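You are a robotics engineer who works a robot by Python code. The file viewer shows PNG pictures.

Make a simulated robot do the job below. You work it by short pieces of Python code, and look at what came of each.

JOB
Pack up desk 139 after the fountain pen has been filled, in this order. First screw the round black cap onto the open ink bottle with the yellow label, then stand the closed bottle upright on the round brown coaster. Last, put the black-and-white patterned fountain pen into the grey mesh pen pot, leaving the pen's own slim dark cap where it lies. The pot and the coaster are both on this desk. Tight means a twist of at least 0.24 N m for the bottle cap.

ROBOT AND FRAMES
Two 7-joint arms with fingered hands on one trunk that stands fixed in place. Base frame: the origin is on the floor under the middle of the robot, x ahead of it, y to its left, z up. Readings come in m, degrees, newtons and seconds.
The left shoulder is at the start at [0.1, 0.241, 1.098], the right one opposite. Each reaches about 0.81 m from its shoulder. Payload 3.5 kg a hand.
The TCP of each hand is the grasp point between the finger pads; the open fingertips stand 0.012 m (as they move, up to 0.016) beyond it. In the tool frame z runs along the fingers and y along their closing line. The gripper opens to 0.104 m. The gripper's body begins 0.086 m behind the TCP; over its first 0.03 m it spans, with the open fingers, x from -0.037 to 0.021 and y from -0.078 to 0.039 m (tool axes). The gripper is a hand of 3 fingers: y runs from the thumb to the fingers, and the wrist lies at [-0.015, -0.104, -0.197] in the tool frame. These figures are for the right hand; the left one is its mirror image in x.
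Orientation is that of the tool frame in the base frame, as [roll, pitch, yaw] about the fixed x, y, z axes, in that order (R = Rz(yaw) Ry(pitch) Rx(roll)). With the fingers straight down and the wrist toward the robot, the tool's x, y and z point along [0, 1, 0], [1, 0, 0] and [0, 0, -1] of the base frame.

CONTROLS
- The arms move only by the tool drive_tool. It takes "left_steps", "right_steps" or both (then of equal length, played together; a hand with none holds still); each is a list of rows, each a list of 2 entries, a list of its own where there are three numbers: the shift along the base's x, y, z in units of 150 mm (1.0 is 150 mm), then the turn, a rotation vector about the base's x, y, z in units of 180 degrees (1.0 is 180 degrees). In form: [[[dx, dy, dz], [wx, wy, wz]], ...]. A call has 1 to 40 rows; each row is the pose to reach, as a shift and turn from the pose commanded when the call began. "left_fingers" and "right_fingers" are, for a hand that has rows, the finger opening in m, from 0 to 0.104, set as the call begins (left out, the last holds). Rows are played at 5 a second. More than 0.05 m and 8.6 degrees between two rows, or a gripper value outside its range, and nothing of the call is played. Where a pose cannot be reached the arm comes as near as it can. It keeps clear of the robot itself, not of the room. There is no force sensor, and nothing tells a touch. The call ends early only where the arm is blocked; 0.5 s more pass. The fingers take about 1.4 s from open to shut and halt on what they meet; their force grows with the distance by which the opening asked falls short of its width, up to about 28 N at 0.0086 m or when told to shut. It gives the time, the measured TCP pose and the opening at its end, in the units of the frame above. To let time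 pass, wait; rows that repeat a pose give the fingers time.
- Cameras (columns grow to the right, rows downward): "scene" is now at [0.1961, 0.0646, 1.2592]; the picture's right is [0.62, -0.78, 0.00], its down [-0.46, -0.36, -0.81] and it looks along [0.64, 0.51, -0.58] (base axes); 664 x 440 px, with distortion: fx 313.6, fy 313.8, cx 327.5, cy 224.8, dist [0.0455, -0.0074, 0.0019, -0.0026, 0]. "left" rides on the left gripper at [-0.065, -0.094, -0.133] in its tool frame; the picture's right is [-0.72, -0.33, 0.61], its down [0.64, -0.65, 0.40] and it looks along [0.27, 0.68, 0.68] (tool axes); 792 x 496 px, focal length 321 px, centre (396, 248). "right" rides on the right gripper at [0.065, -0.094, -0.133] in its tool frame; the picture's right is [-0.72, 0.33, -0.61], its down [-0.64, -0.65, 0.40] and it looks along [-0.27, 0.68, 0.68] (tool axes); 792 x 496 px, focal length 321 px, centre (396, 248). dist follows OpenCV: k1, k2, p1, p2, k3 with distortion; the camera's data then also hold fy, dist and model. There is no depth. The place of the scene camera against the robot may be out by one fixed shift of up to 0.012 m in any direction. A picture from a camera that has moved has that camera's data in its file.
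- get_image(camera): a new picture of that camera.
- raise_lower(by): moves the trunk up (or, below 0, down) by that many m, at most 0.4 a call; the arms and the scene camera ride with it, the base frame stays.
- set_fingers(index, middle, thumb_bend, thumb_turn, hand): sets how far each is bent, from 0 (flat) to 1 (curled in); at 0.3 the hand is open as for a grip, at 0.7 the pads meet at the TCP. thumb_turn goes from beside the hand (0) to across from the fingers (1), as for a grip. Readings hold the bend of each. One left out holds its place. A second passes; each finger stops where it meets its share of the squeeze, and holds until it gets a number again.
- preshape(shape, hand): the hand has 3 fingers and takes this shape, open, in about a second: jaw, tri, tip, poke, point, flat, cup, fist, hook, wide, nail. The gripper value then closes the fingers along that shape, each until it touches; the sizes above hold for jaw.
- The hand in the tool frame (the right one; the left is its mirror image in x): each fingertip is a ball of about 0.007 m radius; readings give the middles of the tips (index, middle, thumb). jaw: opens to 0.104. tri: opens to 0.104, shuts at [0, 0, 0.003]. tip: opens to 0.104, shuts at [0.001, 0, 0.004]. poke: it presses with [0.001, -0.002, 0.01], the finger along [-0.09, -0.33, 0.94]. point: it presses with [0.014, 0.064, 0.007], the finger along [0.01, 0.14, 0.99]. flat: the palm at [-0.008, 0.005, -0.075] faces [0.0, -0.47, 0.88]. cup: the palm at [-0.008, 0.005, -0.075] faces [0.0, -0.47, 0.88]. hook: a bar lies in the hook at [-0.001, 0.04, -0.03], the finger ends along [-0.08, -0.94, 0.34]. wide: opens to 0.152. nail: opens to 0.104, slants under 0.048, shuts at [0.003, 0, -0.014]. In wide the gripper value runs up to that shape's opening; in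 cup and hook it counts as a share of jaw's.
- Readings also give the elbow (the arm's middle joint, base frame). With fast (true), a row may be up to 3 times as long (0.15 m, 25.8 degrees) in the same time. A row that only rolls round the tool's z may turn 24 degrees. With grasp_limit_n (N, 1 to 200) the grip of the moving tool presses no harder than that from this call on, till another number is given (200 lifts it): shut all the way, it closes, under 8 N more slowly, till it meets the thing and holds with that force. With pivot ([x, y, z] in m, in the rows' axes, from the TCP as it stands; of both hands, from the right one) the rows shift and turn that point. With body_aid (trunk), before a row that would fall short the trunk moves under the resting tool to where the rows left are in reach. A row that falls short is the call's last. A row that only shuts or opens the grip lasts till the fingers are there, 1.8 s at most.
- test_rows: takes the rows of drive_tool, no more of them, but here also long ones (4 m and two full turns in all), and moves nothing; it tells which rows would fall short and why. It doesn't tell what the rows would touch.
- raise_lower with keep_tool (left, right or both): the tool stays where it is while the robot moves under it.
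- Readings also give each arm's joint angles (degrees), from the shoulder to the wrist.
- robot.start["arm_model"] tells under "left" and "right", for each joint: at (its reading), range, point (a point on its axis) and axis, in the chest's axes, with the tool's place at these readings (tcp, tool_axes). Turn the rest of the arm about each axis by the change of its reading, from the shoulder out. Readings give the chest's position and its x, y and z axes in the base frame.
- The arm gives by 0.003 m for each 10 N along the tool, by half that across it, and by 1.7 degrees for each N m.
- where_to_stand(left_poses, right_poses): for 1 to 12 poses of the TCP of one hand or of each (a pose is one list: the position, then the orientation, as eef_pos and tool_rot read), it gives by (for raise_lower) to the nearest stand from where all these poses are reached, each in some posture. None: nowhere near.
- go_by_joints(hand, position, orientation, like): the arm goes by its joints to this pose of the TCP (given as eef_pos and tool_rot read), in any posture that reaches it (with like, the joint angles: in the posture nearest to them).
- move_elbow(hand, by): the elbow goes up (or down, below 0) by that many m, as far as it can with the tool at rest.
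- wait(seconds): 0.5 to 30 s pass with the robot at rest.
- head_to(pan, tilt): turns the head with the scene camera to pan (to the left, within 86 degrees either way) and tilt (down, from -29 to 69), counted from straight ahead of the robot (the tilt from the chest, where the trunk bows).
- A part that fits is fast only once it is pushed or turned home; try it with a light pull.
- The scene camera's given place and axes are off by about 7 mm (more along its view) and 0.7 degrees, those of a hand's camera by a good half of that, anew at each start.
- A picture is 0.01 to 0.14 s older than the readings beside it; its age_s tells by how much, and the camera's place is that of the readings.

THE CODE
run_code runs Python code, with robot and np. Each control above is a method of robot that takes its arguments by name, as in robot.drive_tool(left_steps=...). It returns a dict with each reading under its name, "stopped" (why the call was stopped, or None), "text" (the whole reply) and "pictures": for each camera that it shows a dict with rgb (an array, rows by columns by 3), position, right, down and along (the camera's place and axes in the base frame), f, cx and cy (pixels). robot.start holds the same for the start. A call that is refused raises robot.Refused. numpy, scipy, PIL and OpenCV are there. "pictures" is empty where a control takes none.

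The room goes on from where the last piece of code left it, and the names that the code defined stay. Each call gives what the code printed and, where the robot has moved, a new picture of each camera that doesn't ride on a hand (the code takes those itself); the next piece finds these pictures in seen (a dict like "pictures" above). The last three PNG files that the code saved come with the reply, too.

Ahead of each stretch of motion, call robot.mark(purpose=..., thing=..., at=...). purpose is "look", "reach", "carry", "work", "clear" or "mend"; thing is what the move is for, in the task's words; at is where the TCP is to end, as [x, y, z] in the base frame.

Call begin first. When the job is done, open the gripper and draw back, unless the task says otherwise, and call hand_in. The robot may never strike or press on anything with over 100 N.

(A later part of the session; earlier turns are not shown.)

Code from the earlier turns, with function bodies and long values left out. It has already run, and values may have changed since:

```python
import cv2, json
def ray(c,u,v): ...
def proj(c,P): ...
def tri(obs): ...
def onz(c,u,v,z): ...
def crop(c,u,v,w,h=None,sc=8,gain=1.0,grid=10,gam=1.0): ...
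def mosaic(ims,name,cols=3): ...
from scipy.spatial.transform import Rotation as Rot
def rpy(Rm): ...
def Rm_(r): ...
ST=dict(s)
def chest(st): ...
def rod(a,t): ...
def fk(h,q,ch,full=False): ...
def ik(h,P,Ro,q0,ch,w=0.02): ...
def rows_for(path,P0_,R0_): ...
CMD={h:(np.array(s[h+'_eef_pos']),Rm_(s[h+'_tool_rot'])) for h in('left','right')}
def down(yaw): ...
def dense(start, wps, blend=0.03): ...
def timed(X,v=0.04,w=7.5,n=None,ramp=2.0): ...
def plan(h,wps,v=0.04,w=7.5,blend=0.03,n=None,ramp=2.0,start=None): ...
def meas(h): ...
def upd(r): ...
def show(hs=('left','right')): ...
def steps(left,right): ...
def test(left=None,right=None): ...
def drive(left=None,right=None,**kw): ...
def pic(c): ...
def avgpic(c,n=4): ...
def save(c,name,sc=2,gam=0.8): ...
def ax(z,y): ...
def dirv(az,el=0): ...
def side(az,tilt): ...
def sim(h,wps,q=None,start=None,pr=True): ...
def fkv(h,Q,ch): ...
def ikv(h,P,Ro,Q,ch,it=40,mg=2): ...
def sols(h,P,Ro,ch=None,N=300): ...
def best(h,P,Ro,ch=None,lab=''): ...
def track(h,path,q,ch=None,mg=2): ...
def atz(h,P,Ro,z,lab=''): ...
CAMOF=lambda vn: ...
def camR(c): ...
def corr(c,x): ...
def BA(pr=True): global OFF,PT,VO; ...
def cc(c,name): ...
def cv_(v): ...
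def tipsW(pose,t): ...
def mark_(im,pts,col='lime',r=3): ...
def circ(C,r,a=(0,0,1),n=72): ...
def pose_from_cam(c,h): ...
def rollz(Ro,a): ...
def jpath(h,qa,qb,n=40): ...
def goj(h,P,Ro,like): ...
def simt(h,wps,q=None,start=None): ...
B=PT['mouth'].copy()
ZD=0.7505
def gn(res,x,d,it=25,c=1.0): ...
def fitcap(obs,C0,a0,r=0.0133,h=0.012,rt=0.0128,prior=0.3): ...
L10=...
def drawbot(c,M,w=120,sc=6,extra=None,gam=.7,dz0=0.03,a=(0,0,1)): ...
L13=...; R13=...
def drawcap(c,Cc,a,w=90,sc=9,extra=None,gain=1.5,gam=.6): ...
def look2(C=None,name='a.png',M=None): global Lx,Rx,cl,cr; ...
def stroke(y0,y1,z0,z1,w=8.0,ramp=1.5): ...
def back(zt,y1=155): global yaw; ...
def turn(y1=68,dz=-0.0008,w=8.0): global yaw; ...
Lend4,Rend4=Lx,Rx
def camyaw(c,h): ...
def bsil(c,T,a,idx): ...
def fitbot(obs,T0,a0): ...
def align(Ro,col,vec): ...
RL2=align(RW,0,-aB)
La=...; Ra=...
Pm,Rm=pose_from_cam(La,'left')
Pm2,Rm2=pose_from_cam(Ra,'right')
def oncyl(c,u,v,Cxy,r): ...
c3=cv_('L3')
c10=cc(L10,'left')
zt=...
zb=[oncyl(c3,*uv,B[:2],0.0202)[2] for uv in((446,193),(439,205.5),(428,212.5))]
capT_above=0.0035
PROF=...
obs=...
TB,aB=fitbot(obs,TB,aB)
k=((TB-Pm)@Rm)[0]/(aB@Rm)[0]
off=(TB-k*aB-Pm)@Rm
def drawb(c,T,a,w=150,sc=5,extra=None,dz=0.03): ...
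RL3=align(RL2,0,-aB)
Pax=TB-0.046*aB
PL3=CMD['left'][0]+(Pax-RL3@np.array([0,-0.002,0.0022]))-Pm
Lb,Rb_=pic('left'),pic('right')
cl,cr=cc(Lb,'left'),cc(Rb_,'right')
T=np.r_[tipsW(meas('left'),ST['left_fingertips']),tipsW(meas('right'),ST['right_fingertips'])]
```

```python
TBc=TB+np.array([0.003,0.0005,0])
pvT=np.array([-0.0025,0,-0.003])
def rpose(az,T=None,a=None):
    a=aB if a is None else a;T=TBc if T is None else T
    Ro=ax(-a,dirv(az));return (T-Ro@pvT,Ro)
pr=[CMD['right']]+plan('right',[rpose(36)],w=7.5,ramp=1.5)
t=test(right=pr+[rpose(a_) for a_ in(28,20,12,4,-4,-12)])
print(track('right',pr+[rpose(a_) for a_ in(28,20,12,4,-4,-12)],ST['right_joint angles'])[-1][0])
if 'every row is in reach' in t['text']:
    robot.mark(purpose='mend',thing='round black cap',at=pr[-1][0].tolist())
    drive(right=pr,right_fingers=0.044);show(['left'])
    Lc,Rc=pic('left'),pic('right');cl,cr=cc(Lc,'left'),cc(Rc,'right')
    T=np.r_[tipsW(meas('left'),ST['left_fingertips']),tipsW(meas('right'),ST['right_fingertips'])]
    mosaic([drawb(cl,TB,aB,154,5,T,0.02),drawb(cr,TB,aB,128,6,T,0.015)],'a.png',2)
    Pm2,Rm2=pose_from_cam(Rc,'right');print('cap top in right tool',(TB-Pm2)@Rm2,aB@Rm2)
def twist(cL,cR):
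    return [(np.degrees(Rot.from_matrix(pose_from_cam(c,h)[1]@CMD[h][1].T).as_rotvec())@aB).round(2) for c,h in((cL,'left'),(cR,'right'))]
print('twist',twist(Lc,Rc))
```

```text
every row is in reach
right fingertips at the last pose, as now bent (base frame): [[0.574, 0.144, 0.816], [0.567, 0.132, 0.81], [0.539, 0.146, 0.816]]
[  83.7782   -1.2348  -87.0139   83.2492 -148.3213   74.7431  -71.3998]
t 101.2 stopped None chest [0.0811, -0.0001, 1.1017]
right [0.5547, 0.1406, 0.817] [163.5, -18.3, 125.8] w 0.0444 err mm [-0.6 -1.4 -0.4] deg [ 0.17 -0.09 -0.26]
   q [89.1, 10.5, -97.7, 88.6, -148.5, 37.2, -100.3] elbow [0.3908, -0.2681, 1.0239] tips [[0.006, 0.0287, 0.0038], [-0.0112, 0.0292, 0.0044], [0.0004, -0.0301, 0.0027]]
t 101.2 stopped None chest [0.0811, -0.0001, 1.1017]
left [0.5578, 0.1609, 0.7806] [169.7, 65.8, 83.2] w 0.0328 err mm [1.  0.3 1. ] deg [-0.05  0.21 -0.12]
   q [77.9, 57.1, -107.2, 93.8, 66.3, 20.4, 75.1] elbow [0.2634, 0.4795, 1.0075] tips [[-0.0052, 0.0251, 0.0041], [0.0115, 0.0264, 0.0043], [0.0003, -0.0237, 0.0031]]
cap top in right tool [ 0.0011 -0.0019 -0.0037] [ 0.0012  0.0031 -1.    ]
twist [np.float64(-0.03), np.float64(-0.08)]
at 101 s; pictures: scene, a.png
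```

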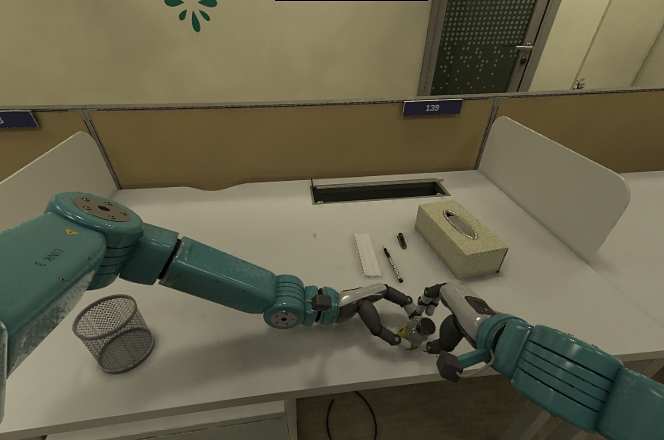

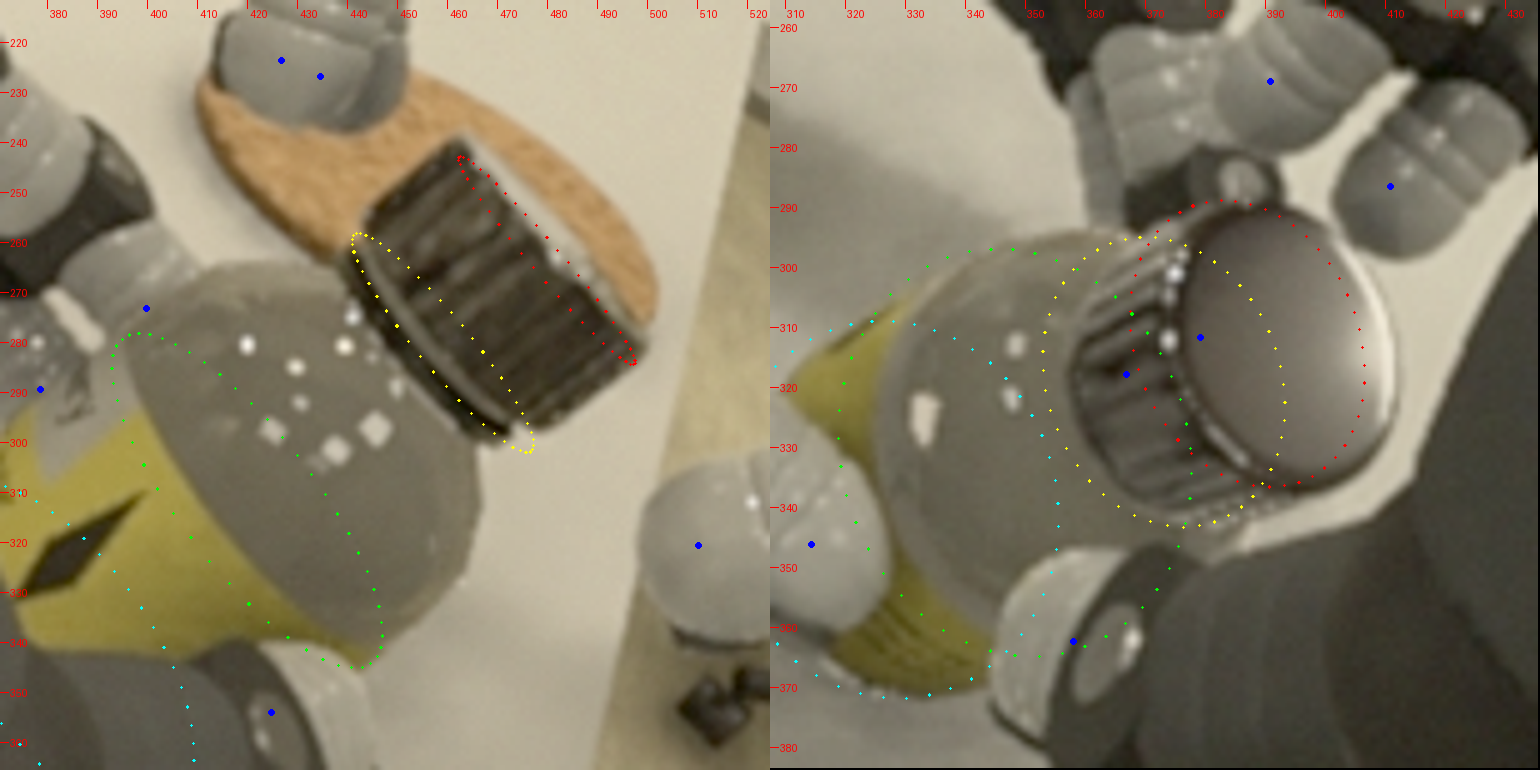

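```python
robot.mark(purpose='work',thing='round black cap',at=rpose(10)[0].tolist())
pr=[CMD['right']]+[rpose(a_) for a_ in(33,28,23,18,14,11)]
drive(right=pr,right_fingers=0.0);show(['left'])
Ld,Rd=pic('left'),pic('right');print('twist',twist(Ld,Rd))
mosaic([crop(x,435,290,140,sc=5,gain=1.3,gam=.65) for x in(Lc,Ld)]+[crop(x,365,320,140,sc=5,gain=1.3,gam=.65) for x in(Rc,Rd)],'a.png',2)
```

```text
t 104.1 stopped None chest [0.0809, -0.0002, 1.1017]
right [0.5558, 0.1419, 0.8188] [172.4, -23.4, 100.9] w 0.0159 err mm [-0.4 -0.5  1.2] deg [ 0.24 -0.19 -0.2 ]
   q [85.6, 5.4, -91.7, 88.7, -150.7, 59.0, -83.3] elbow [0.3907, -0.2389, 1.003] tips [[0.0074, 0.0096, 0.0037], [-0.0107, 0.0169, 0.0038], [-0.0002, -0.0169, 0.0024]]
t 104.1 stopped None chest [0.0809, -0.0002, 1.1017]
left [0.5564, 0.1591, 0.7804] [169.5, 65.8, 82.9] w 0.0325 err mm [-0.4 -1.5  0.8] deg [-0.06  0.13 -0.24]
   q [78.1, 56.9, -107.4, 93.8, 66.1, 20.3, 75.4] elbow [0.2663, 0.4769, 1.0118] tips [[-0.0059, 0.026, 0.0041], [0.0115, 0.0264, 0.0043], [0.0001, -0.0228, 0.0014]]
twist [np.float64(-0.3), np.float64(-0.09)]
at 104 s; pictures: scene, a.png
```

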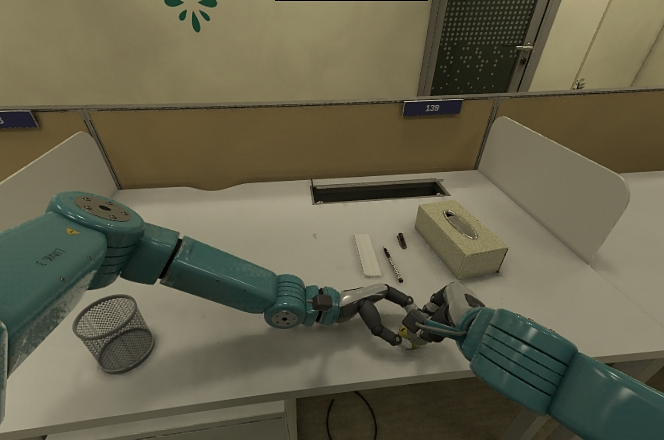

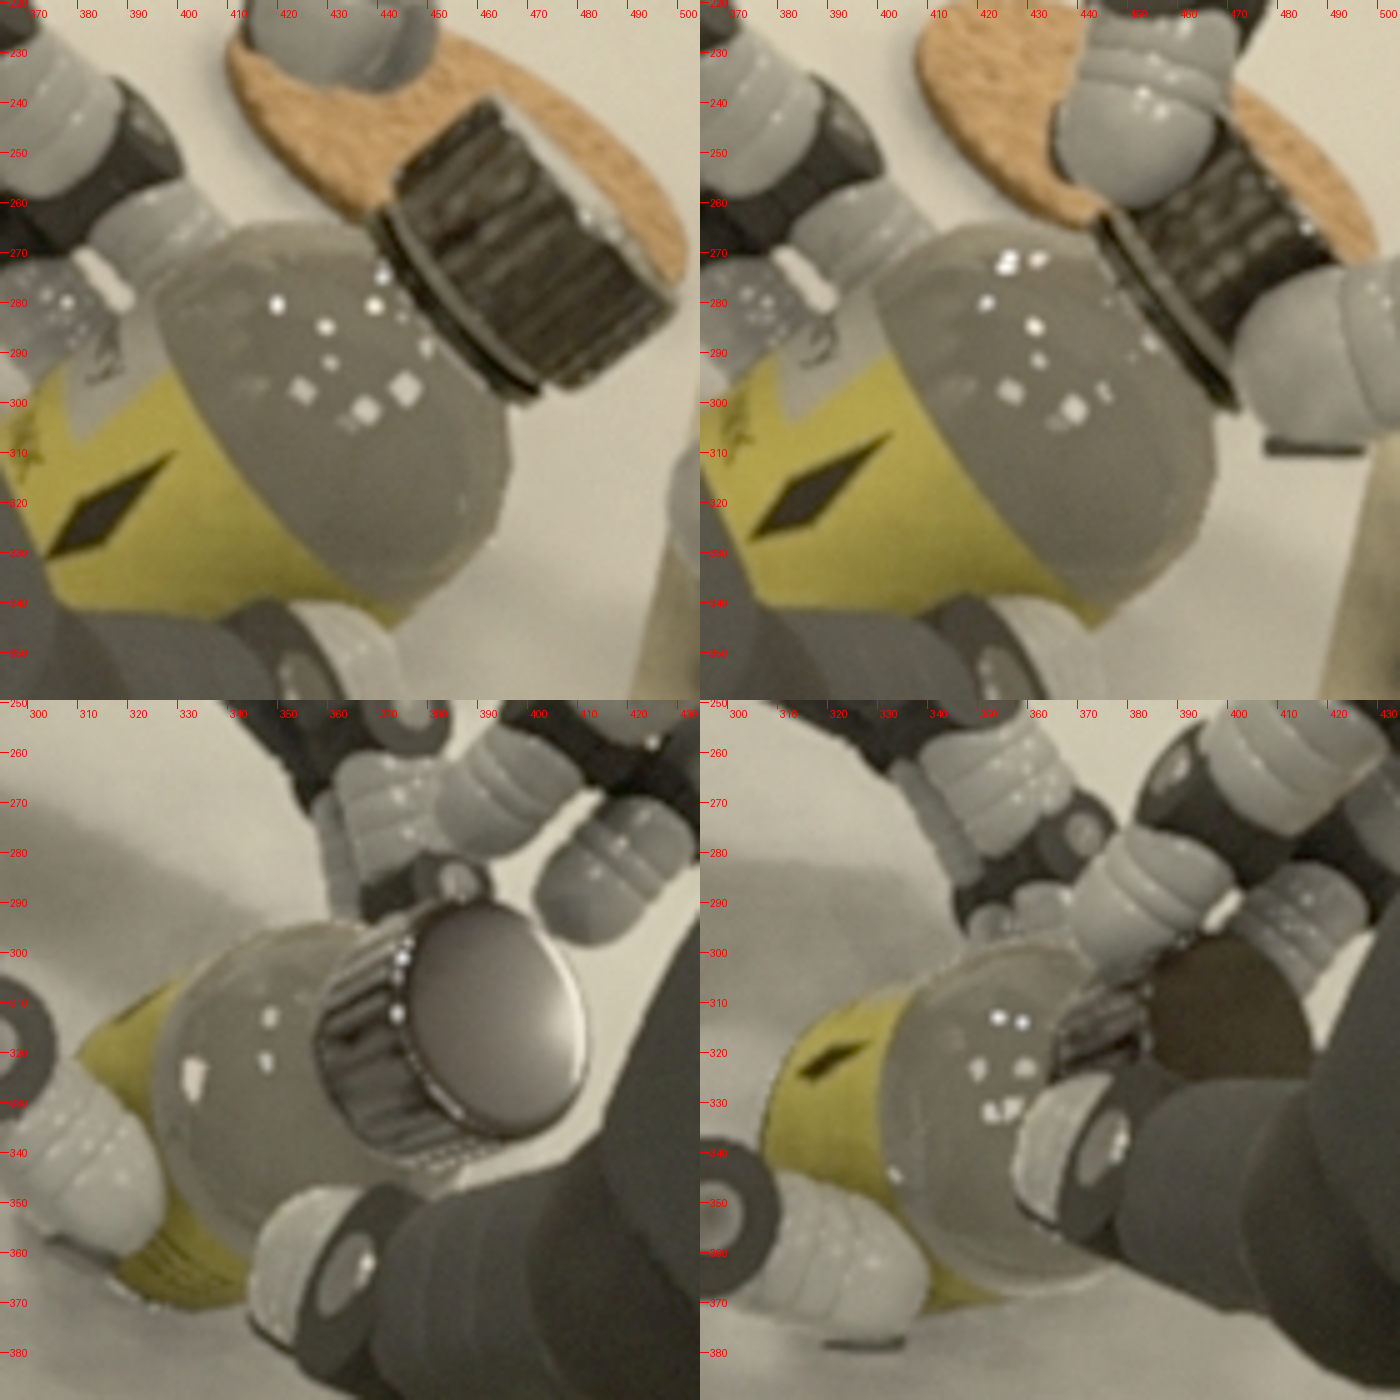

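```python
for a0 in(100,90,80,70):
    pr=plan('right',[rpose(40),rpose(a0)],w=7.5,ramp=1.5,blend=0)+[rpose(a_) for a_ in np.arange(a0-8,a0-45,-8)]
    print(a0,len(pr));t=test(right=pr)
    o=track('right',pr,ST['right_joint angles']);print(o[-6][0].round(0),o[-1][0].round(0),max(x[1] for x in o))
print(RL3)
```

```text
100 19
every row is in reach
right fingertips at the last pose, as now bent (base frame): [[0.553, 0.153, 0.819], [0.572, 0.15, 0.818], [0.546, 0.128, 0.809]]
[ 109.   -8. -143.   54. -144.  -43. -121.] [  98.   10. -111.   81. -129.   10. -128.] 1.265363685654015e-10
90 18
every row is in reach
right fingertips at the last pose, as now bent (base frame): [[0.556, 0.153, 0.82], [0.574, 0.147, 0.817], [0.543, 0.13, 0.81]]
[ 110.   -4. -139.   63. -139.  -32. -120.] [  89.   12.  -98.   85. -138.   25. -122.] 1.0481125988505024e-10
80 16
every row is in reach
right fingertips at the last pose, as now bent (base frame): [[0.558, 0.153, 0.82], [0.575, 0.144, 0.816], [0.542, 0.132, 0.811]]
[ 110.   -1. -134.   70. -133.  -20. -121.] [  85.   11.  -92.   87. -145.   36. -112.] 1.5964839173717901e-10
70 15
every row is in reach
right fingertips at the last pose, as now bent (base frame): [[0.56, 0.152, 0.82], [0.575, 0.141, 0.814], [0.54, 0.134, 0.812]]
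[ 107.    4. -126.   76. -131.   -7. -122.] [  83.    9.  -90.   89. -150.   45. -103.] 7.417776842344778e-11
[[ 0.051   0.9959  0.0747]
 [ 0.4079  0.0475 -0.9118]
 [-0.9116  0.0769 -0.4038]]
at 104 s; pictures: scene
```

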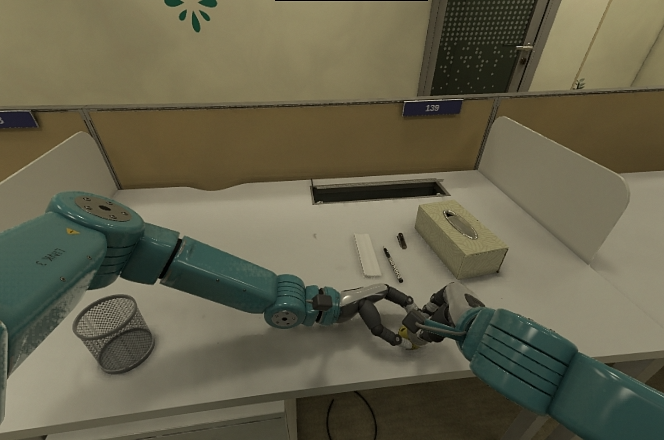

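```python
TBc=TBc+np.array([0,-0.001,0])
pr=[CMD['right']]+plan('right',[rpose(a_) for a_ in (20,30,40,50,60,70,80,90,100)],w=7.8,ramp=1.5,blend=0)
t=test(right=pr)
if 'every row is in reach' in t['text']:
    robot.mark(purpose='mend',thing='round black cap',at=pr[-1][0].tolist())
    drive(right=pr,right_fingers=0.046);show(['left'])
    Le,Re=pic('left'),pic('right');cl,cr=cc(Le,'left'),cc(Re,'right');print('twist',twist(Le,Re))
    T=np.r_[tipsW(meas('left'),ST['left_fingertips']),tipsW(meas('right'),ST['right_fingertips'])]
    mosaic([drawb(cl,TB,aB,154,5,T,0.02),drawb(cr,TB,aB,96,8,T,0.008)],'a.png',2)
```

```text
every row is in reach
right fingertips at the last pose, as now bent (base frame): [[0.545, 0.147, 0.817], [0.561, 0.157, 0.821], [0.558, 0.124, 0.808]]
t 108.6 stopped None chest [0.081, -0.0, 1.1017]
right [0.5532, 0.1364, 0.8167] [156.9, 7.3, -170.1] w 0.047 err mm [-1.  -2.3  0.4] deg [-0.08  0.25 -0.1 ]
   q [106.9, -4.5, -135.4, 55.4, -154.6, -40.5, -116.2] elbow [0.4003, -0.1967, 1.0971] tips [[0.006, 0.0303, 0.004], [-0.0108, 0.0295, 0.0049], [0.0005, -0.0312, 0.0027]]
t 108.6 stopped None chest [0.081, -0.0, 1.1017]
left [0.5559, 0.1601, 0.7796] [169.4, 65.9, 83.0] w 0.0329 err mm [-0.9 -0.5 -0. ] deg [-0.16  0.1  -0.05]
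   q [77.9, 57.1, -107.2, 93.8, 66.3, 20.3, 75.1] elbow [0.2672, 0.4791, 1.0135] tips [[-0.006, 0.025, 0.0037], [0.0102, 0.0248, 0.0041], [-0.0001, -0.0244, 0.0025]]
twist [np.float64(-0.06), np.float64(-0.27)]
at 109 s; pictures: scene, a.png
```

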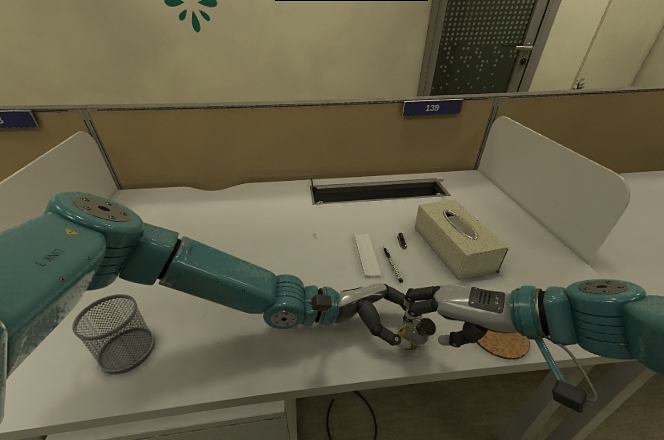

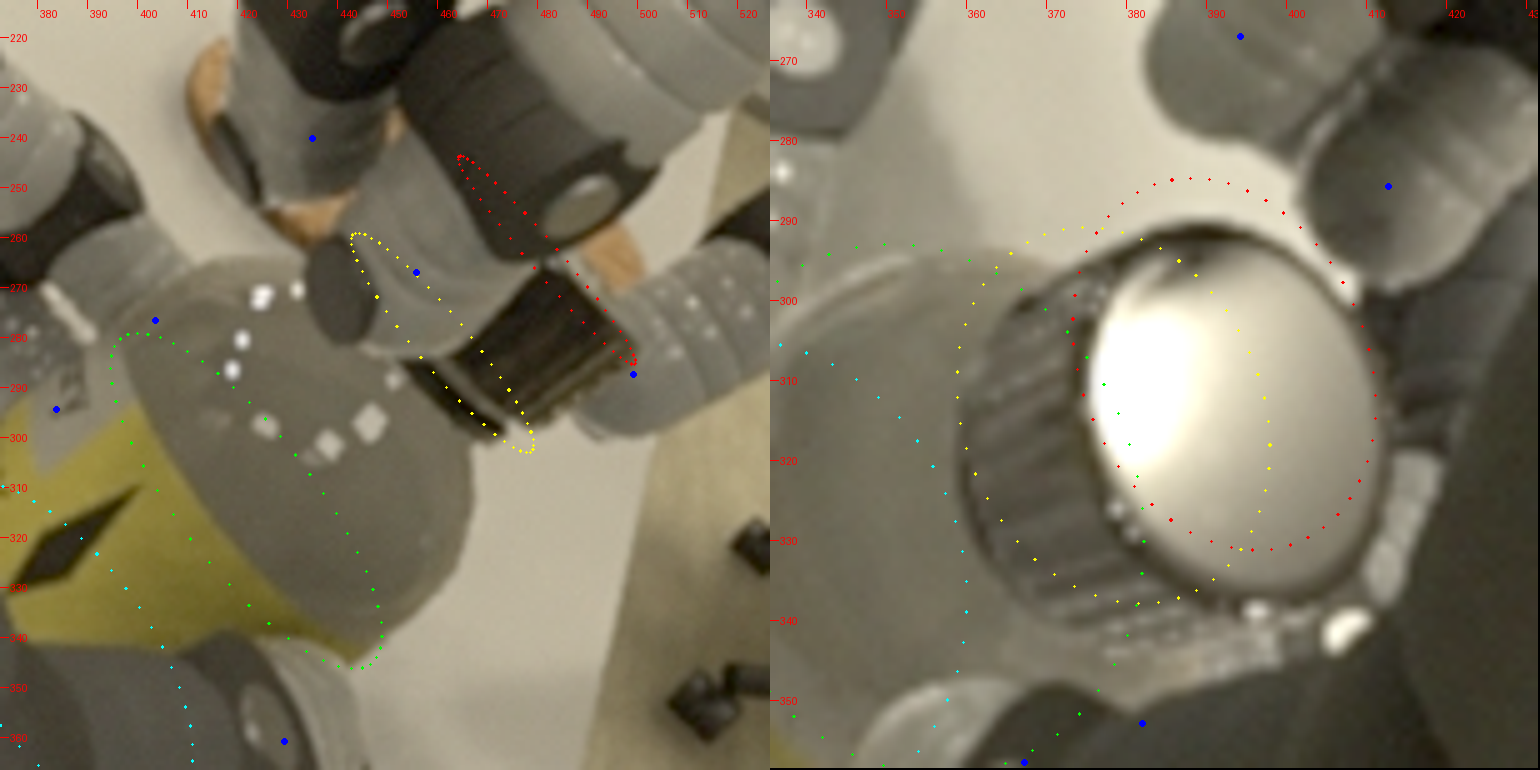

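```python
P_,R0_=CMD['right'];P_=P_+R0_@np.array([-0.002,0.0005,0]);piv=P_+R0_@np.array([-0.0017,0.0005,0])
def tw(th):
    Q=Rot.from_rotvec(-aB*np.radians(th)).as_matrix();return (piv+Q@(P_-piv),Q@R0_)
pr=[tw(0)]*4+[tw(t_) for t_ in(3,8,13,18,23,28,32,34)]
t=test(right=pr)
if 'every row is in reach' in t['text']:
    robot.mark(purpose='work',thing='round black cap',at=pr[-1][0].tolist())
    drive(right=pr,right_fingers=0.0);show(['left'])
    Lf,Rf=pic('left'),pic('right');print('twist',twist(Lf,Rf))
    mosaic([crop(x,435,290,140,sc=5,gain=1.3,gam=.65) for x in(Le,Lf)]+[crop(x,365,320,140,sc=5,gain=1.3,gam=.65) for x in(Re,Rf)],'a.png',2)
```

```text
every row is in reach
right fingertips at the last pose, as now bent (base frame): [[0.561, 0.168, 0.826], [0.577, 0.162, 0.825], [0.543, 0.115, 0.802]]
t 111.4 stopped None chest [0.0808, 0.0002, 1.1023]
right [0.554, 0.1391, 0.8181] [156.5, -6.2, 158.8] w 0.0152 err mm [-1.9 -1.3  1. ] deg [-0.02 -0.03 -0.05]
   q [104.9, 6.0, -122.4, 77.6, -145.9, -3.9, -109.2] elbow [0.4014, -0.247, 1.0934] tips [[0.008, 0.013, 0.0034], [-0.0113, 0.0167, 0.0057], [-0.0062, -0.0177, 0.0017]]
t 111.4 stopped None chest [0.0808, 0.0002, 1.1023]
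left [0.5569, 0.1589, 0.7798] [170.1, 66.0, 83.3] w 0.033 err mm [ 0.1 -1.7  0.2] deg [-0.23  0.39 -0.39]
   q [78.5, 56.8, -108.0, 93.4, 65.4, 20.5, 76.4] elbow [0.265, 0.4784, 1.012] tips [[-0.0056, 0.025, 0.0034], [0.0102, 0.0248, 0.0041], [-0.002, -0.0233, 0.0025]]
twist [np.float64(-0.49), np.float64(0.06)]
at 111 s; pictures: scene, a.png
```

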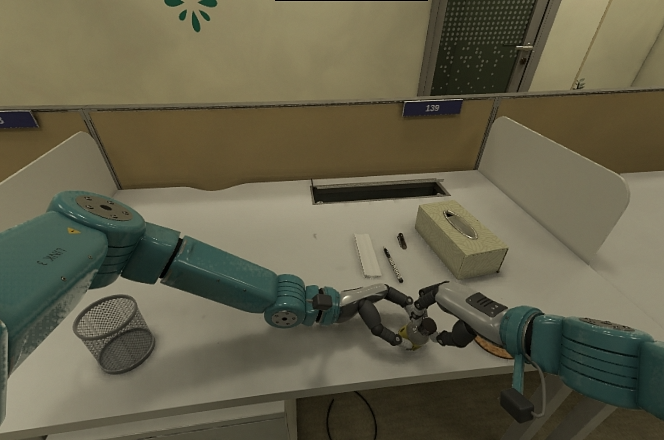

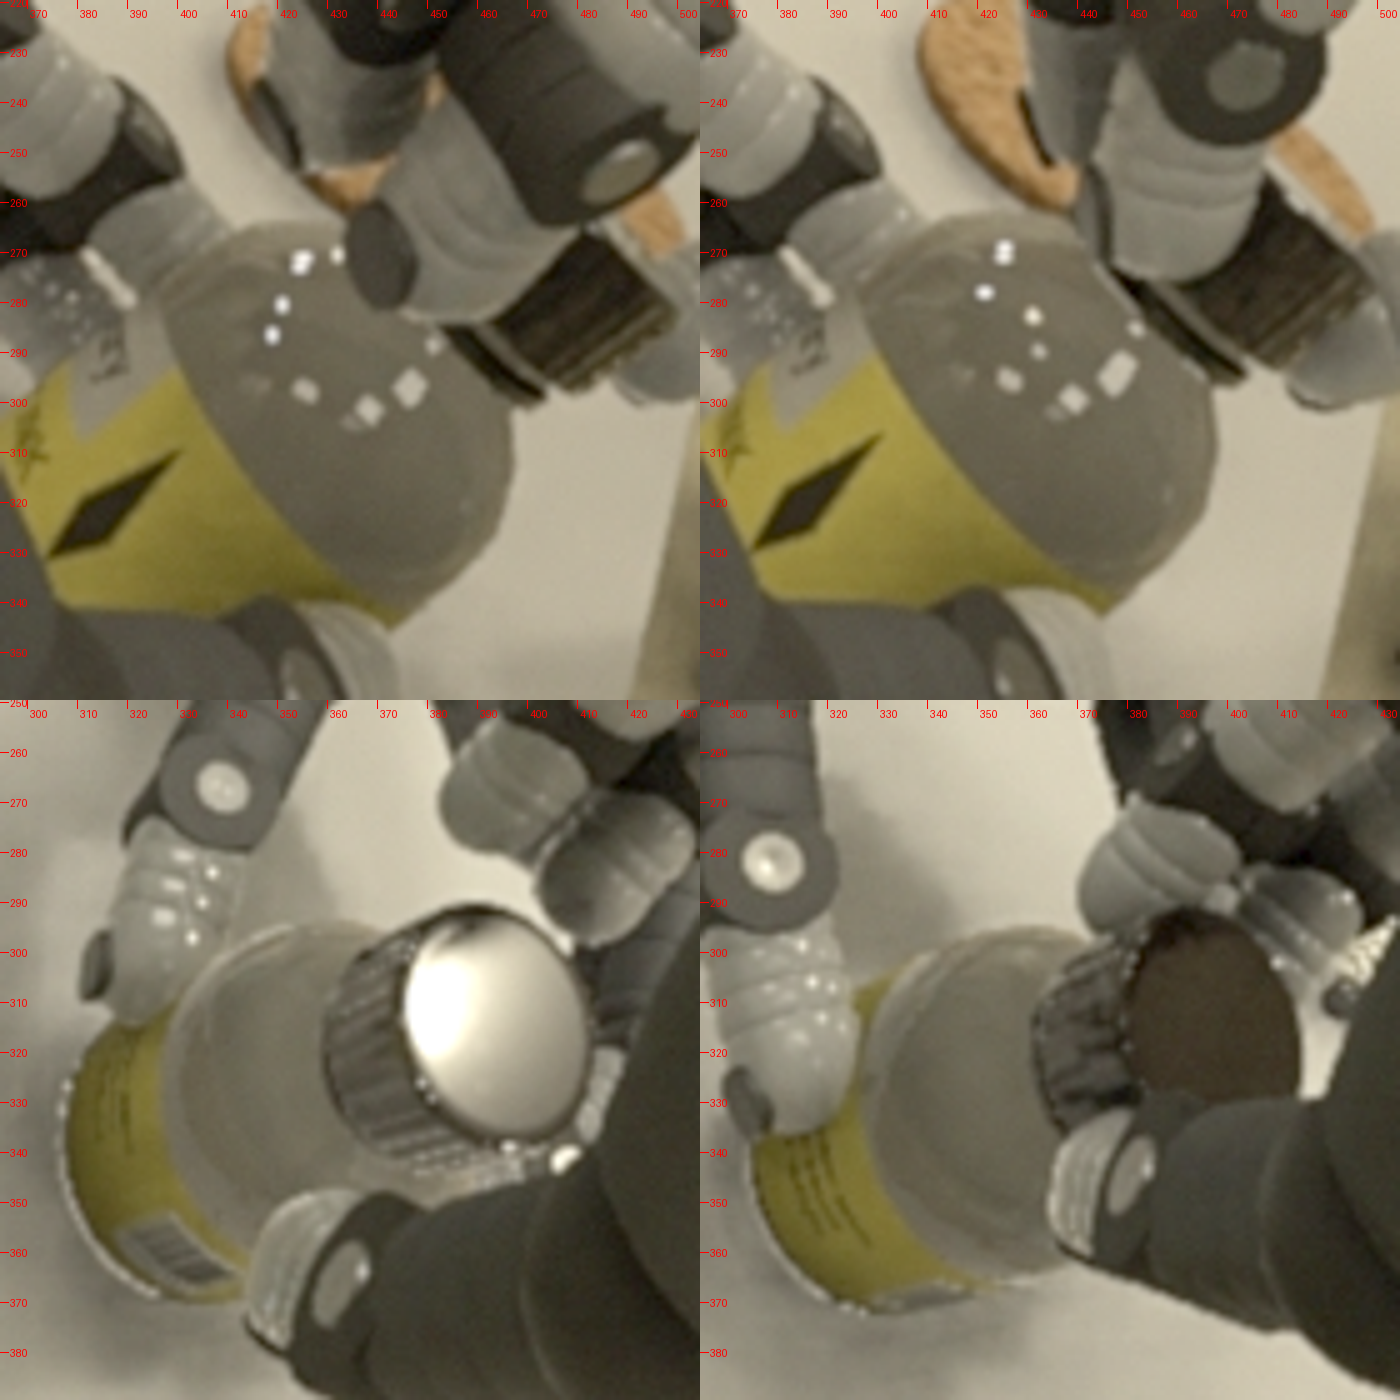

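```python
def tw2(th,sh):
    P,Ro=tw(th);return (P+Ro@np.array([-sh,0,0]),Ro)
pr=[tw2(38,0.0004),tw2(42,0.0008),tw2(46,0.001)]
drive(right=pr);show(['left'])
Lg,Rg=pic('left'),pic('right');print('twist',twist(Lg,Rg))
mosaic([crop(x,435,290,140,sc=5,gain=1.3,gam=.65) for x in(Lf,Lg)]+[crop(x,365,320,140,sc=5,gain=1.3,gam=.65) for x in(Rf,Rg)],'a.png',2)
```

```text
t 112.4 stopped None chest [0.0809, -0.0, 1.1021]
right [0.5547, 0.1385, 0.817] [158.2, -10.6, 148.0] w 0.0148 err mm [-2.1 -1.7 -0.1] deg [-0.17 -0.22  0.35]
   q [100.0, 9.3, -113.4, 82.5, -139.6, 10.5, -113.8] elbow [0.4006, -0.2619, 1.071] tips [[0.008, 0.013, 0.0034], [-0.0103, 0.0157, 0.0041], [-0.0035, -0.0184, 0.0038]]
t 112.4 stopped None chest [0.0809, -0.0, 1.1021]
left [0.5565, 0.1594, 0.7803] [169.9, 65.9, 83.0] w 0.033 err mm [-0.3 -1.2  0.7] deg [-0.14  0.3  -0.51]
   q [78.7, 56.9, -108.2, 93.6, 65.2, 20.6, 76.7] elbow [0.2663, 0.4767, 1.0092] tips [[-0.0056, 0.025, 0.0034], [0.0097, 0.0262, 0.0043], [-0.0011, -0.0229, 0.0012]]
twist [np.float64(-0.56), np.float64(0.49)]
at 112 s; pictures: scene, a.png
```

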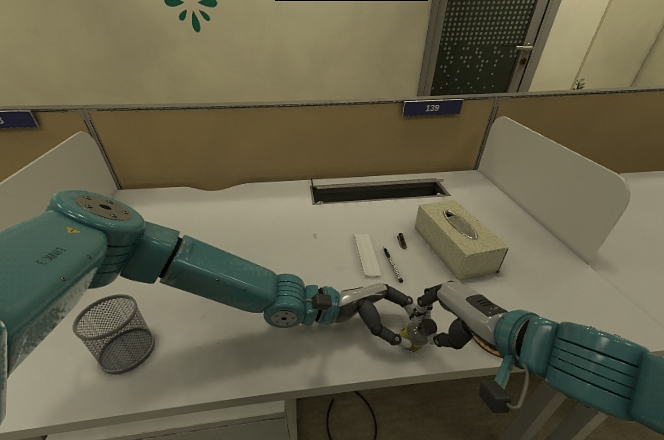

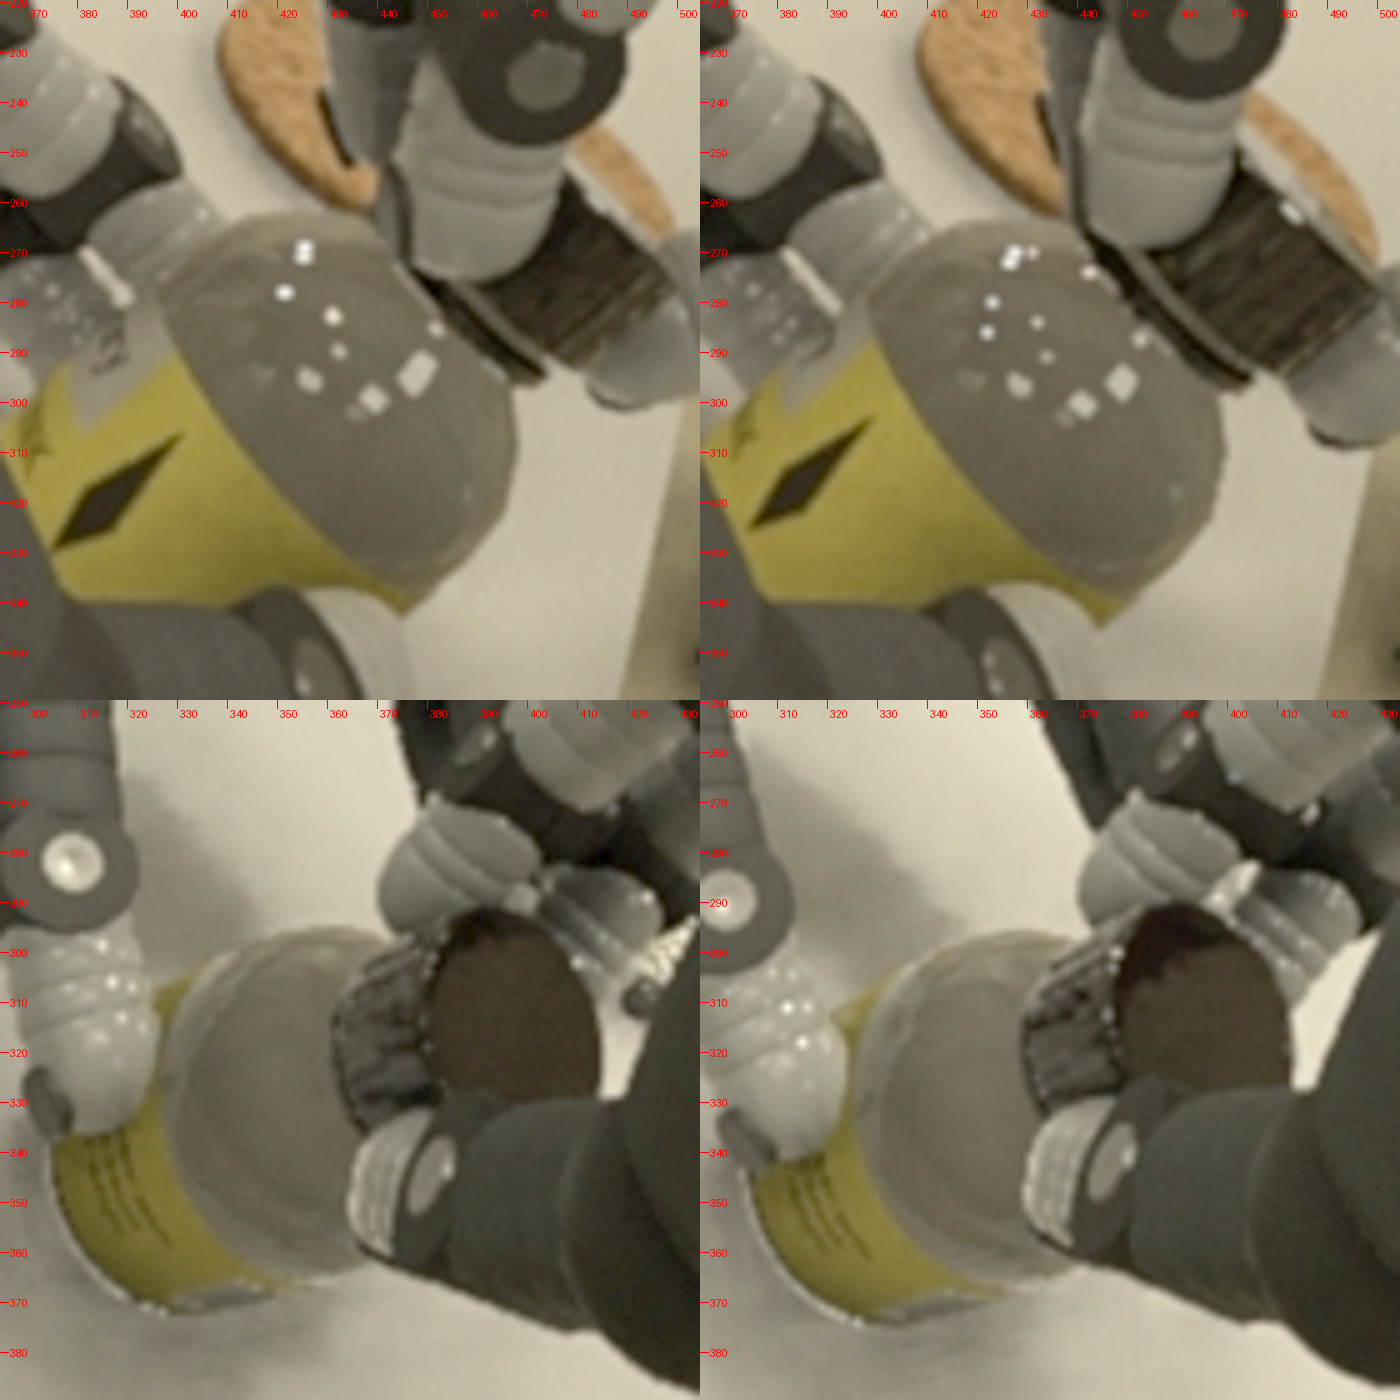

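```python
def orange(c):
    hsv=cv2.cvtColor(c['rgb'],cv2.COLOR_RGB2HSV);m=((hsv[...,0]>6)&(hsv[...,0]<19)&(hsv[...,1]>120)&(hsv[...,2]>75)).astype(np.uint8)
    m=cv2.morphologyEx(m,cv2.MORPH_CLOSE,np.ones((3,3)));n,lab,st,ce=cv2.connectedComponentsWithStats(m)
    uv=proj(c,[0.671,0.043,0.755])[0];k=1+np.argmin([np.linalg.norm(ce[i]-uv)+(1e3 if st[i,4]<200 else 0) for i in range(1,n)])
    ct=max(cv2.findContours((lab==k).astype(np.uint8),cv2.RETR_EXTERNAL,cv2.CHAIN_APPROX_NONE)[0],key=len)[:,0]
    return cv2.convexHull(ct)[:,0]
cams=[cv_('S'),cv_('L0'),cv_('R0'),cc(L13,'left'),cc(R13,'right')]
pts=[orange(c) for c in cams];pts[4]=pts[4][pts[4][:,1]<490]
def res(x):
    out=[]
    for c,p_ in zip(cams,pts):
        poly=proj(c,circ(x[:3],x[3],n=90)).astype(np.float32);out+=[cv2.pointPolygonTest(poly,(float(u),float(v)),True)-0.5 for u,v in p_]
    return np.array(out)
CO,rr,sd=gn(res,np.array([0.671,0.043,0.755,0.049]),[1e-4]*4,10);print('coaster',CO,np.sqrt(np.mean(rr**2)))
print('pot rim',tri([(cv_('S'),105.5,316.5),(cv_('R6'),387.5,438)]))
mosaic([crop(cv_('S'),115,333,110,sc=6,gain=1.3,gam=.8),crop(cv_('R6'),392,428,66,sc=10,gain=1.3,gam=.8),crop(cv_('L0'),563,462,110,sc=6,gain=1.3,gam=.8)],'a.png')
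c=cc(Rend4,'right');c2=cc(Ra,'right')
mosaic([crop(c,190,70,160,sc=5,gain=1.3,gam=.8),crop(c2,265,85,160,sc=5,gain=1.3,gam=.8)],'b.png',2)
```

```text
coaster [0.6734 0.0439 0.7567 0.0497] 0.7131802751652317
pot rim (array([0.2478, 0.5372, 0.8423]), [0.0012, 0.0012])
at 112 s; pictures: a.png, b.png
```

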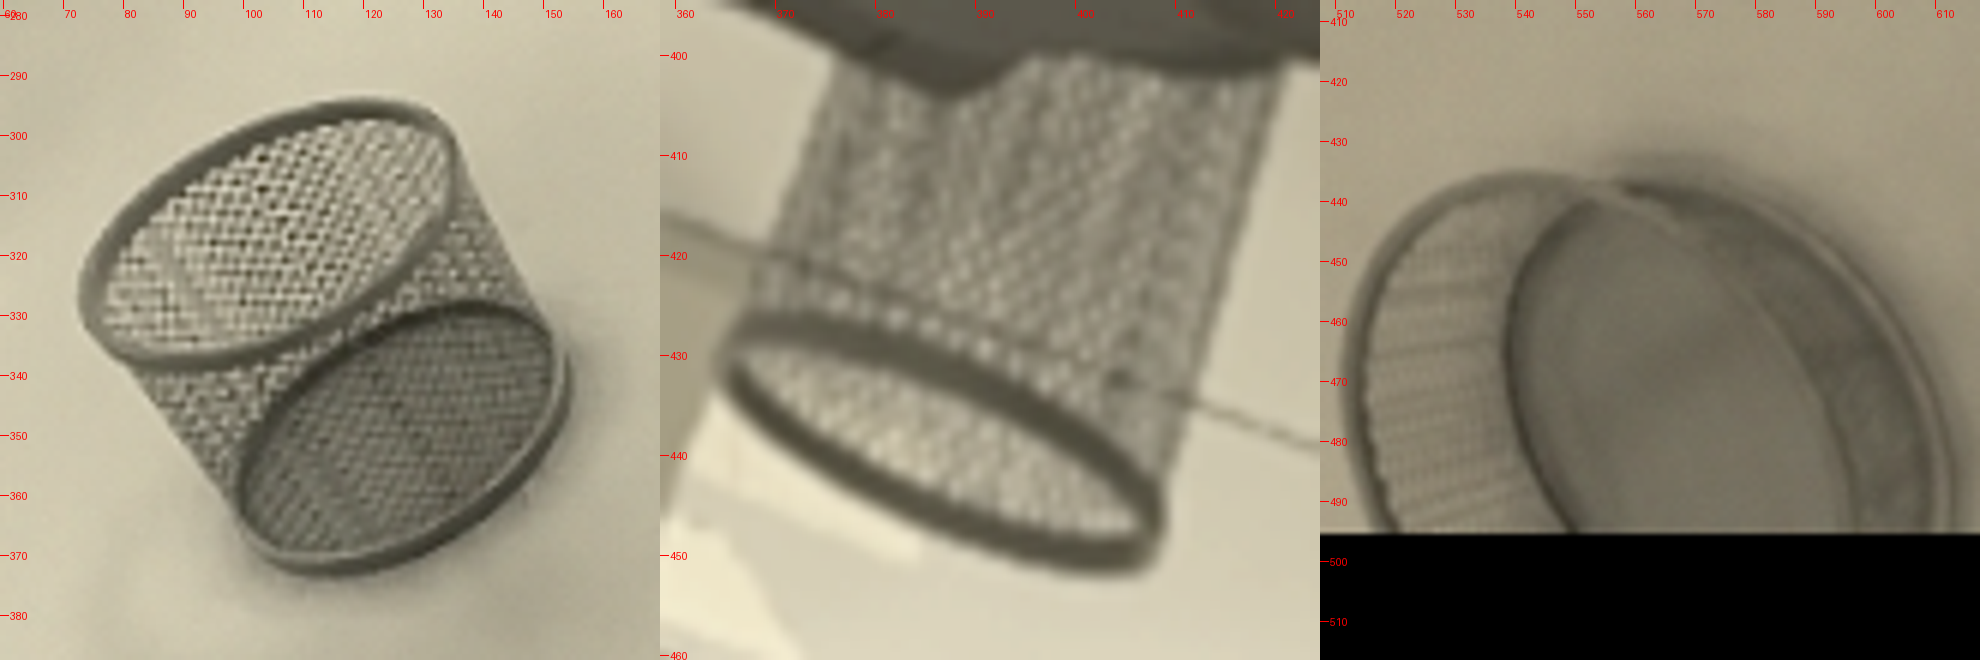

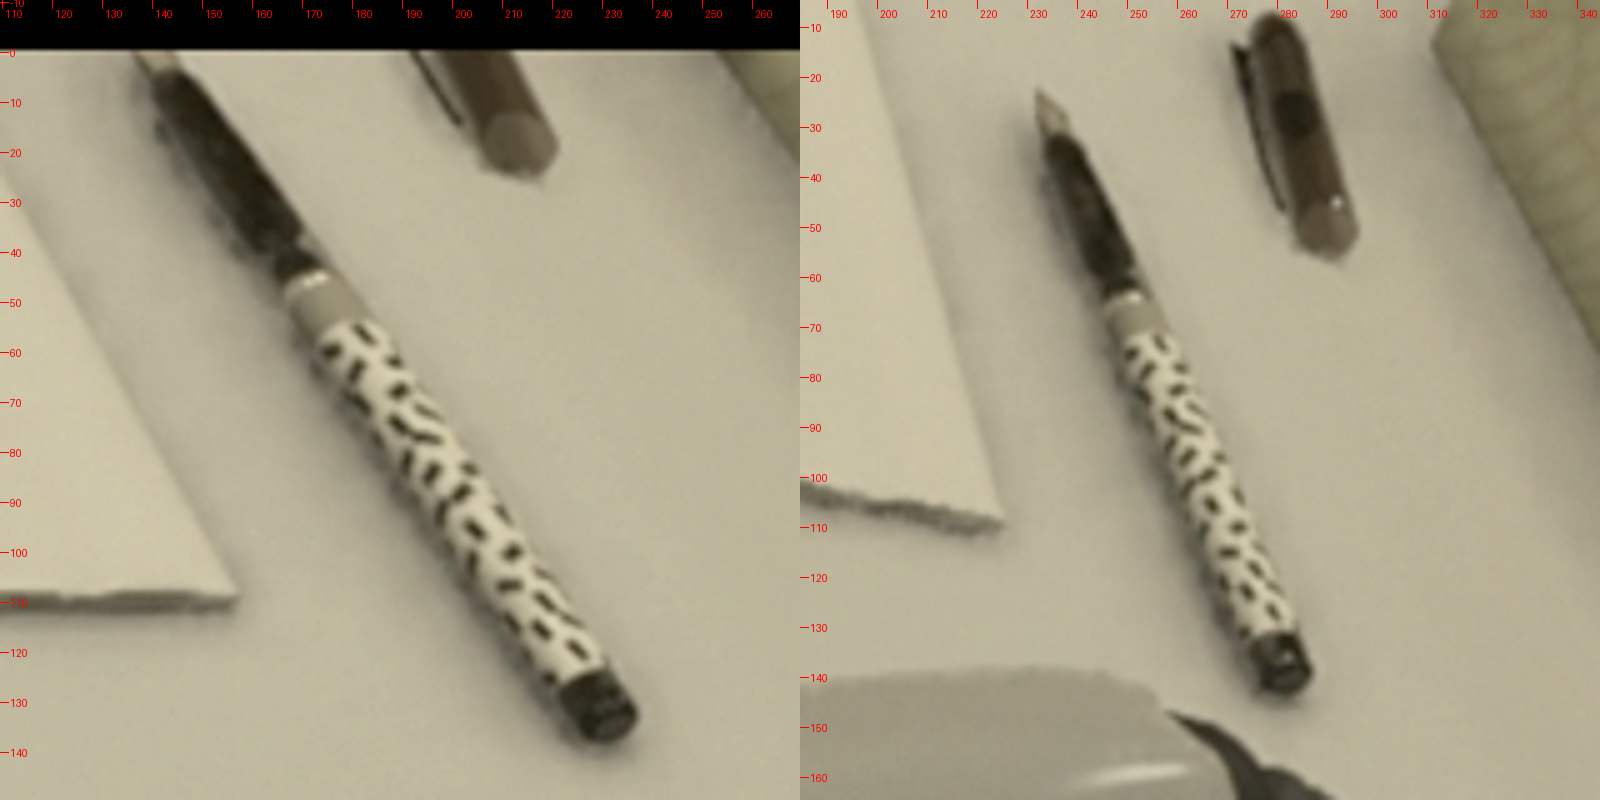

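```python
rimobs=[(cv_('S'),[(72.5,326),(77,316),(90,304.5),(105,297),(120,294),(131,296.5),(135,304),(132,314),(122,325.5),(108,334.5),(93,339),(80,337.5)]),
(cv_('R6'),[(364.3,431),(368,436.5),(380,444.5),(392,450),(403,452),(408.5,448)]),(cv_('L0'),[(511.5,468),(515,450),(525,439),(540,435),(555,437),(580,452),(592,470),(597,490),(517,492)])]
def res(x):
    out=[]
    for c,p_ in rimobs:
        poly=proj(c,circ(x[:3],x[3],n=90)).astype(np.float32);out+=[cv2.pointPolygonTest(poly,(float(u),float(v)),True) for u,v in p_]
    return np.array(out)
POT,rr,sd=gn(res,np.array([0.248,0.537,0.842,0.045]),[1e-4]*4,10);print('pot',POT,np.sqrt(np.mean(rr**2)),'base',onz(cv_('S'),126.5,350,ZD+.003))
zp=ZD+0.0053
for nm,uv,uv2 in(('end',(232,133.5),(282,139.5)),('ring',(178,55),(254,73)),('ringfront',(170.5,45),(249.5,63.5)),('nibbase',(143,5),(237,32)),('tip',None,(232,22.5))):
    print(nm,None if uv is None else onz(c,*uv,zp),onz(c2,*uv2,zp))
print('dia',np.linalg.norm(onz(c,195.5,93,zp)-onz(c,208.5,84,zp)),'towel',onz(c,157,110,ZD+.008),onz(c2,225,109,ZD+.008),onz(c2,202,20,ZD+.008),'pencap',onz(c2,290,51,zp),onz(c2,279,10,zp))
def potpose(psi,lean,P): # pen nib along +x of the tool, hand pointing along psi, down by lean
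    z=dirv(psi,-lean);x=dirv(psi,90-lean);return (np.array(P),np.c_[x,np.cross(z,x),z])
for psi in range(-180,180,30):
    Pp_,Rp_=potpose(psi,30,np.r_[POT[:2]+0.015*dirv(psi)[:2],0.85])
    Q,m,pts=sols('left',Pp_,Rp_)
    for b in(0,1):
        k=np.where((Q[:,5]>0)==b)[0]
        if len(k): i=k[np.argmax(m[k])];print(psi,Q[i].round(0),m[i].round(0),'elb',pts[i,3].round(2),'wr',pts[i,5].round(2))
for az in(-42,-30): best('left',[0.727,0.293,0.76],down(az+90),lab='pen %d'%az)
```

```text
pot [0.2482 0.5332 0.848  0.0408] 0.7932872617322613 base [0.2473 0.5354 0.7535]
end [0.6796 0.2369 0.7558] [0.6751 0.238  0.7558]
ring [0.7239 0.2862 0.7558] [0.7187 0.2861 0.7558]
ringfront [0.7292 0.2927 0.7558] [0.7248 0.2935 0.7558]
nibbase [0.7516 0.3175 0.7558] [0.7478 0.3178 0.7558]
tip None [0.7537 0.3257 0.7558]
dia 0.015159466803717636 towel [0.6659 0.2776 0.7585] [0.6621 0.2782 0.7585] [0.7262 0.335  0.7585] pencap [0.7794 0.2825 0.7558] [0.8228 0.3165 0.7558]
-180 [-36. 132.  -5. 111.  96. -92. 104.] 15.0 elb [0.27 0.47 1.21] wr [0.4  0.43 0.96]
-180 [-35. 128.  -3. 111. -87.  96. -76.] 19.0 elb [0.26 0.48 1.2 ] wr [0.4  0.43 0.96]
-150 [  68.   -3.   75.   90. -121.  -94.   10.] 20.0 elb [0.35 0.25 0.93] wr [0.43 0.52 0.96]
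-150 [ 108.    3.  122.   90.    9.   69. -134.] 25.0 elb [0.4  0.28 1.11] wr [0.43 0.52 0.96]
-120 [ -48.  131.  -18.   72.  148. -100.   94.] 15.0 elb [0.28 0.47 1.17] wr [0.41 0.61 0.96]
-120 [ 103.   19.  119.   72.   20.   96. -127.] 19.0 elb [0.38 0.36 1.09] wr [0.41 0.61 0.96]
-90 [ -42.  114.  -13.   62.  156. -111.  112.] 4.0 elb [0.21 0.52 1.14] wr [0.35 0.68 0.96]
-90 [-55. 130. -33.  62.  -0. 107. -88.] 8.0 elb [0.28 0.48 1.14] wr [0.35 0.68 0.96]
-60 [  34.   98.  -67.   65.  158. -110.  141.] 5.0 elb [0.11 0.54 1.12] wr [0.26 0.71 0.96]
-60 [-26. 110. -38.  65.   1. 106. -59.] 9.0 elb [0.17 0.53 1.15] wr [0.26 0.71 0.96]
-30 [ -23.  116.  -62.   80. -147.  -99.  117.] 16.0 elb [0.18 0.52 1.18] wr [0.17 0.7  0.96]
-30 [ 52. 110. -96.  80.  -0.  90. -34.] 25.0 elb [0.05 0.53 1.15] wr [0.17 0.7  0.96]
0 [   4.  118.  -86.   99. -131.  -83.  121.] 29.0 elb [0.12 0.52 1.21] wr [0.1  0.64 0.96]
0 [ 15. 118. -91.  99.  44.  79. -56.] 29.0 elb [0.09 0.52 1.22] wr [0.1  0.64 0.96]
30 [-10. 123. -85. 120. -98. -85. 108.] 24.0 elb [0.16 0.51 1.22] wr [0.07 0.55 0.96]
30 [ -1. 122. -90. 120.  79.  80. -71.] 24.0 elb [0.13 0.51 1.23] wr [0.07 0.55 0.96]
60 [ -40.  129.  -65.  139.  -59. -105.  108.] 5.0 elb [0.24 0.49 1.19] wr [0.08 0.46 0.96]
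60 [-36. 128. -67. 139. 120. 102. -74.] 5.0 elb [0.23 0.5  1.2 ] wr [0.08 0.46 0.96]
150 [ -31.  121.   -4.  131.   63. -103.  104.] 12.0 elb [0.23 0.5  1.19] wr [0.32 0.37 0.96]
150 [ -32.  128.   -7.  131. -114.   97.  -73.] 13.0 elb [0.25 0.48 1.21] wr [0.32 0.37 0.96]
pen -42 none
pen -30 [ 74.   7.  19.  31.  15. -67. -52.] m 29.0 elb [0.37 0.29 0.98] z rng 0.98 1.06
pen -30 [  94.   26. -111.   31.  -47.   39.  139.] m 29.0 elb [0.38 0.35 1.04] z rng 0.98 1.06
at 112 s; pictures: none, as the robot has not moved
```

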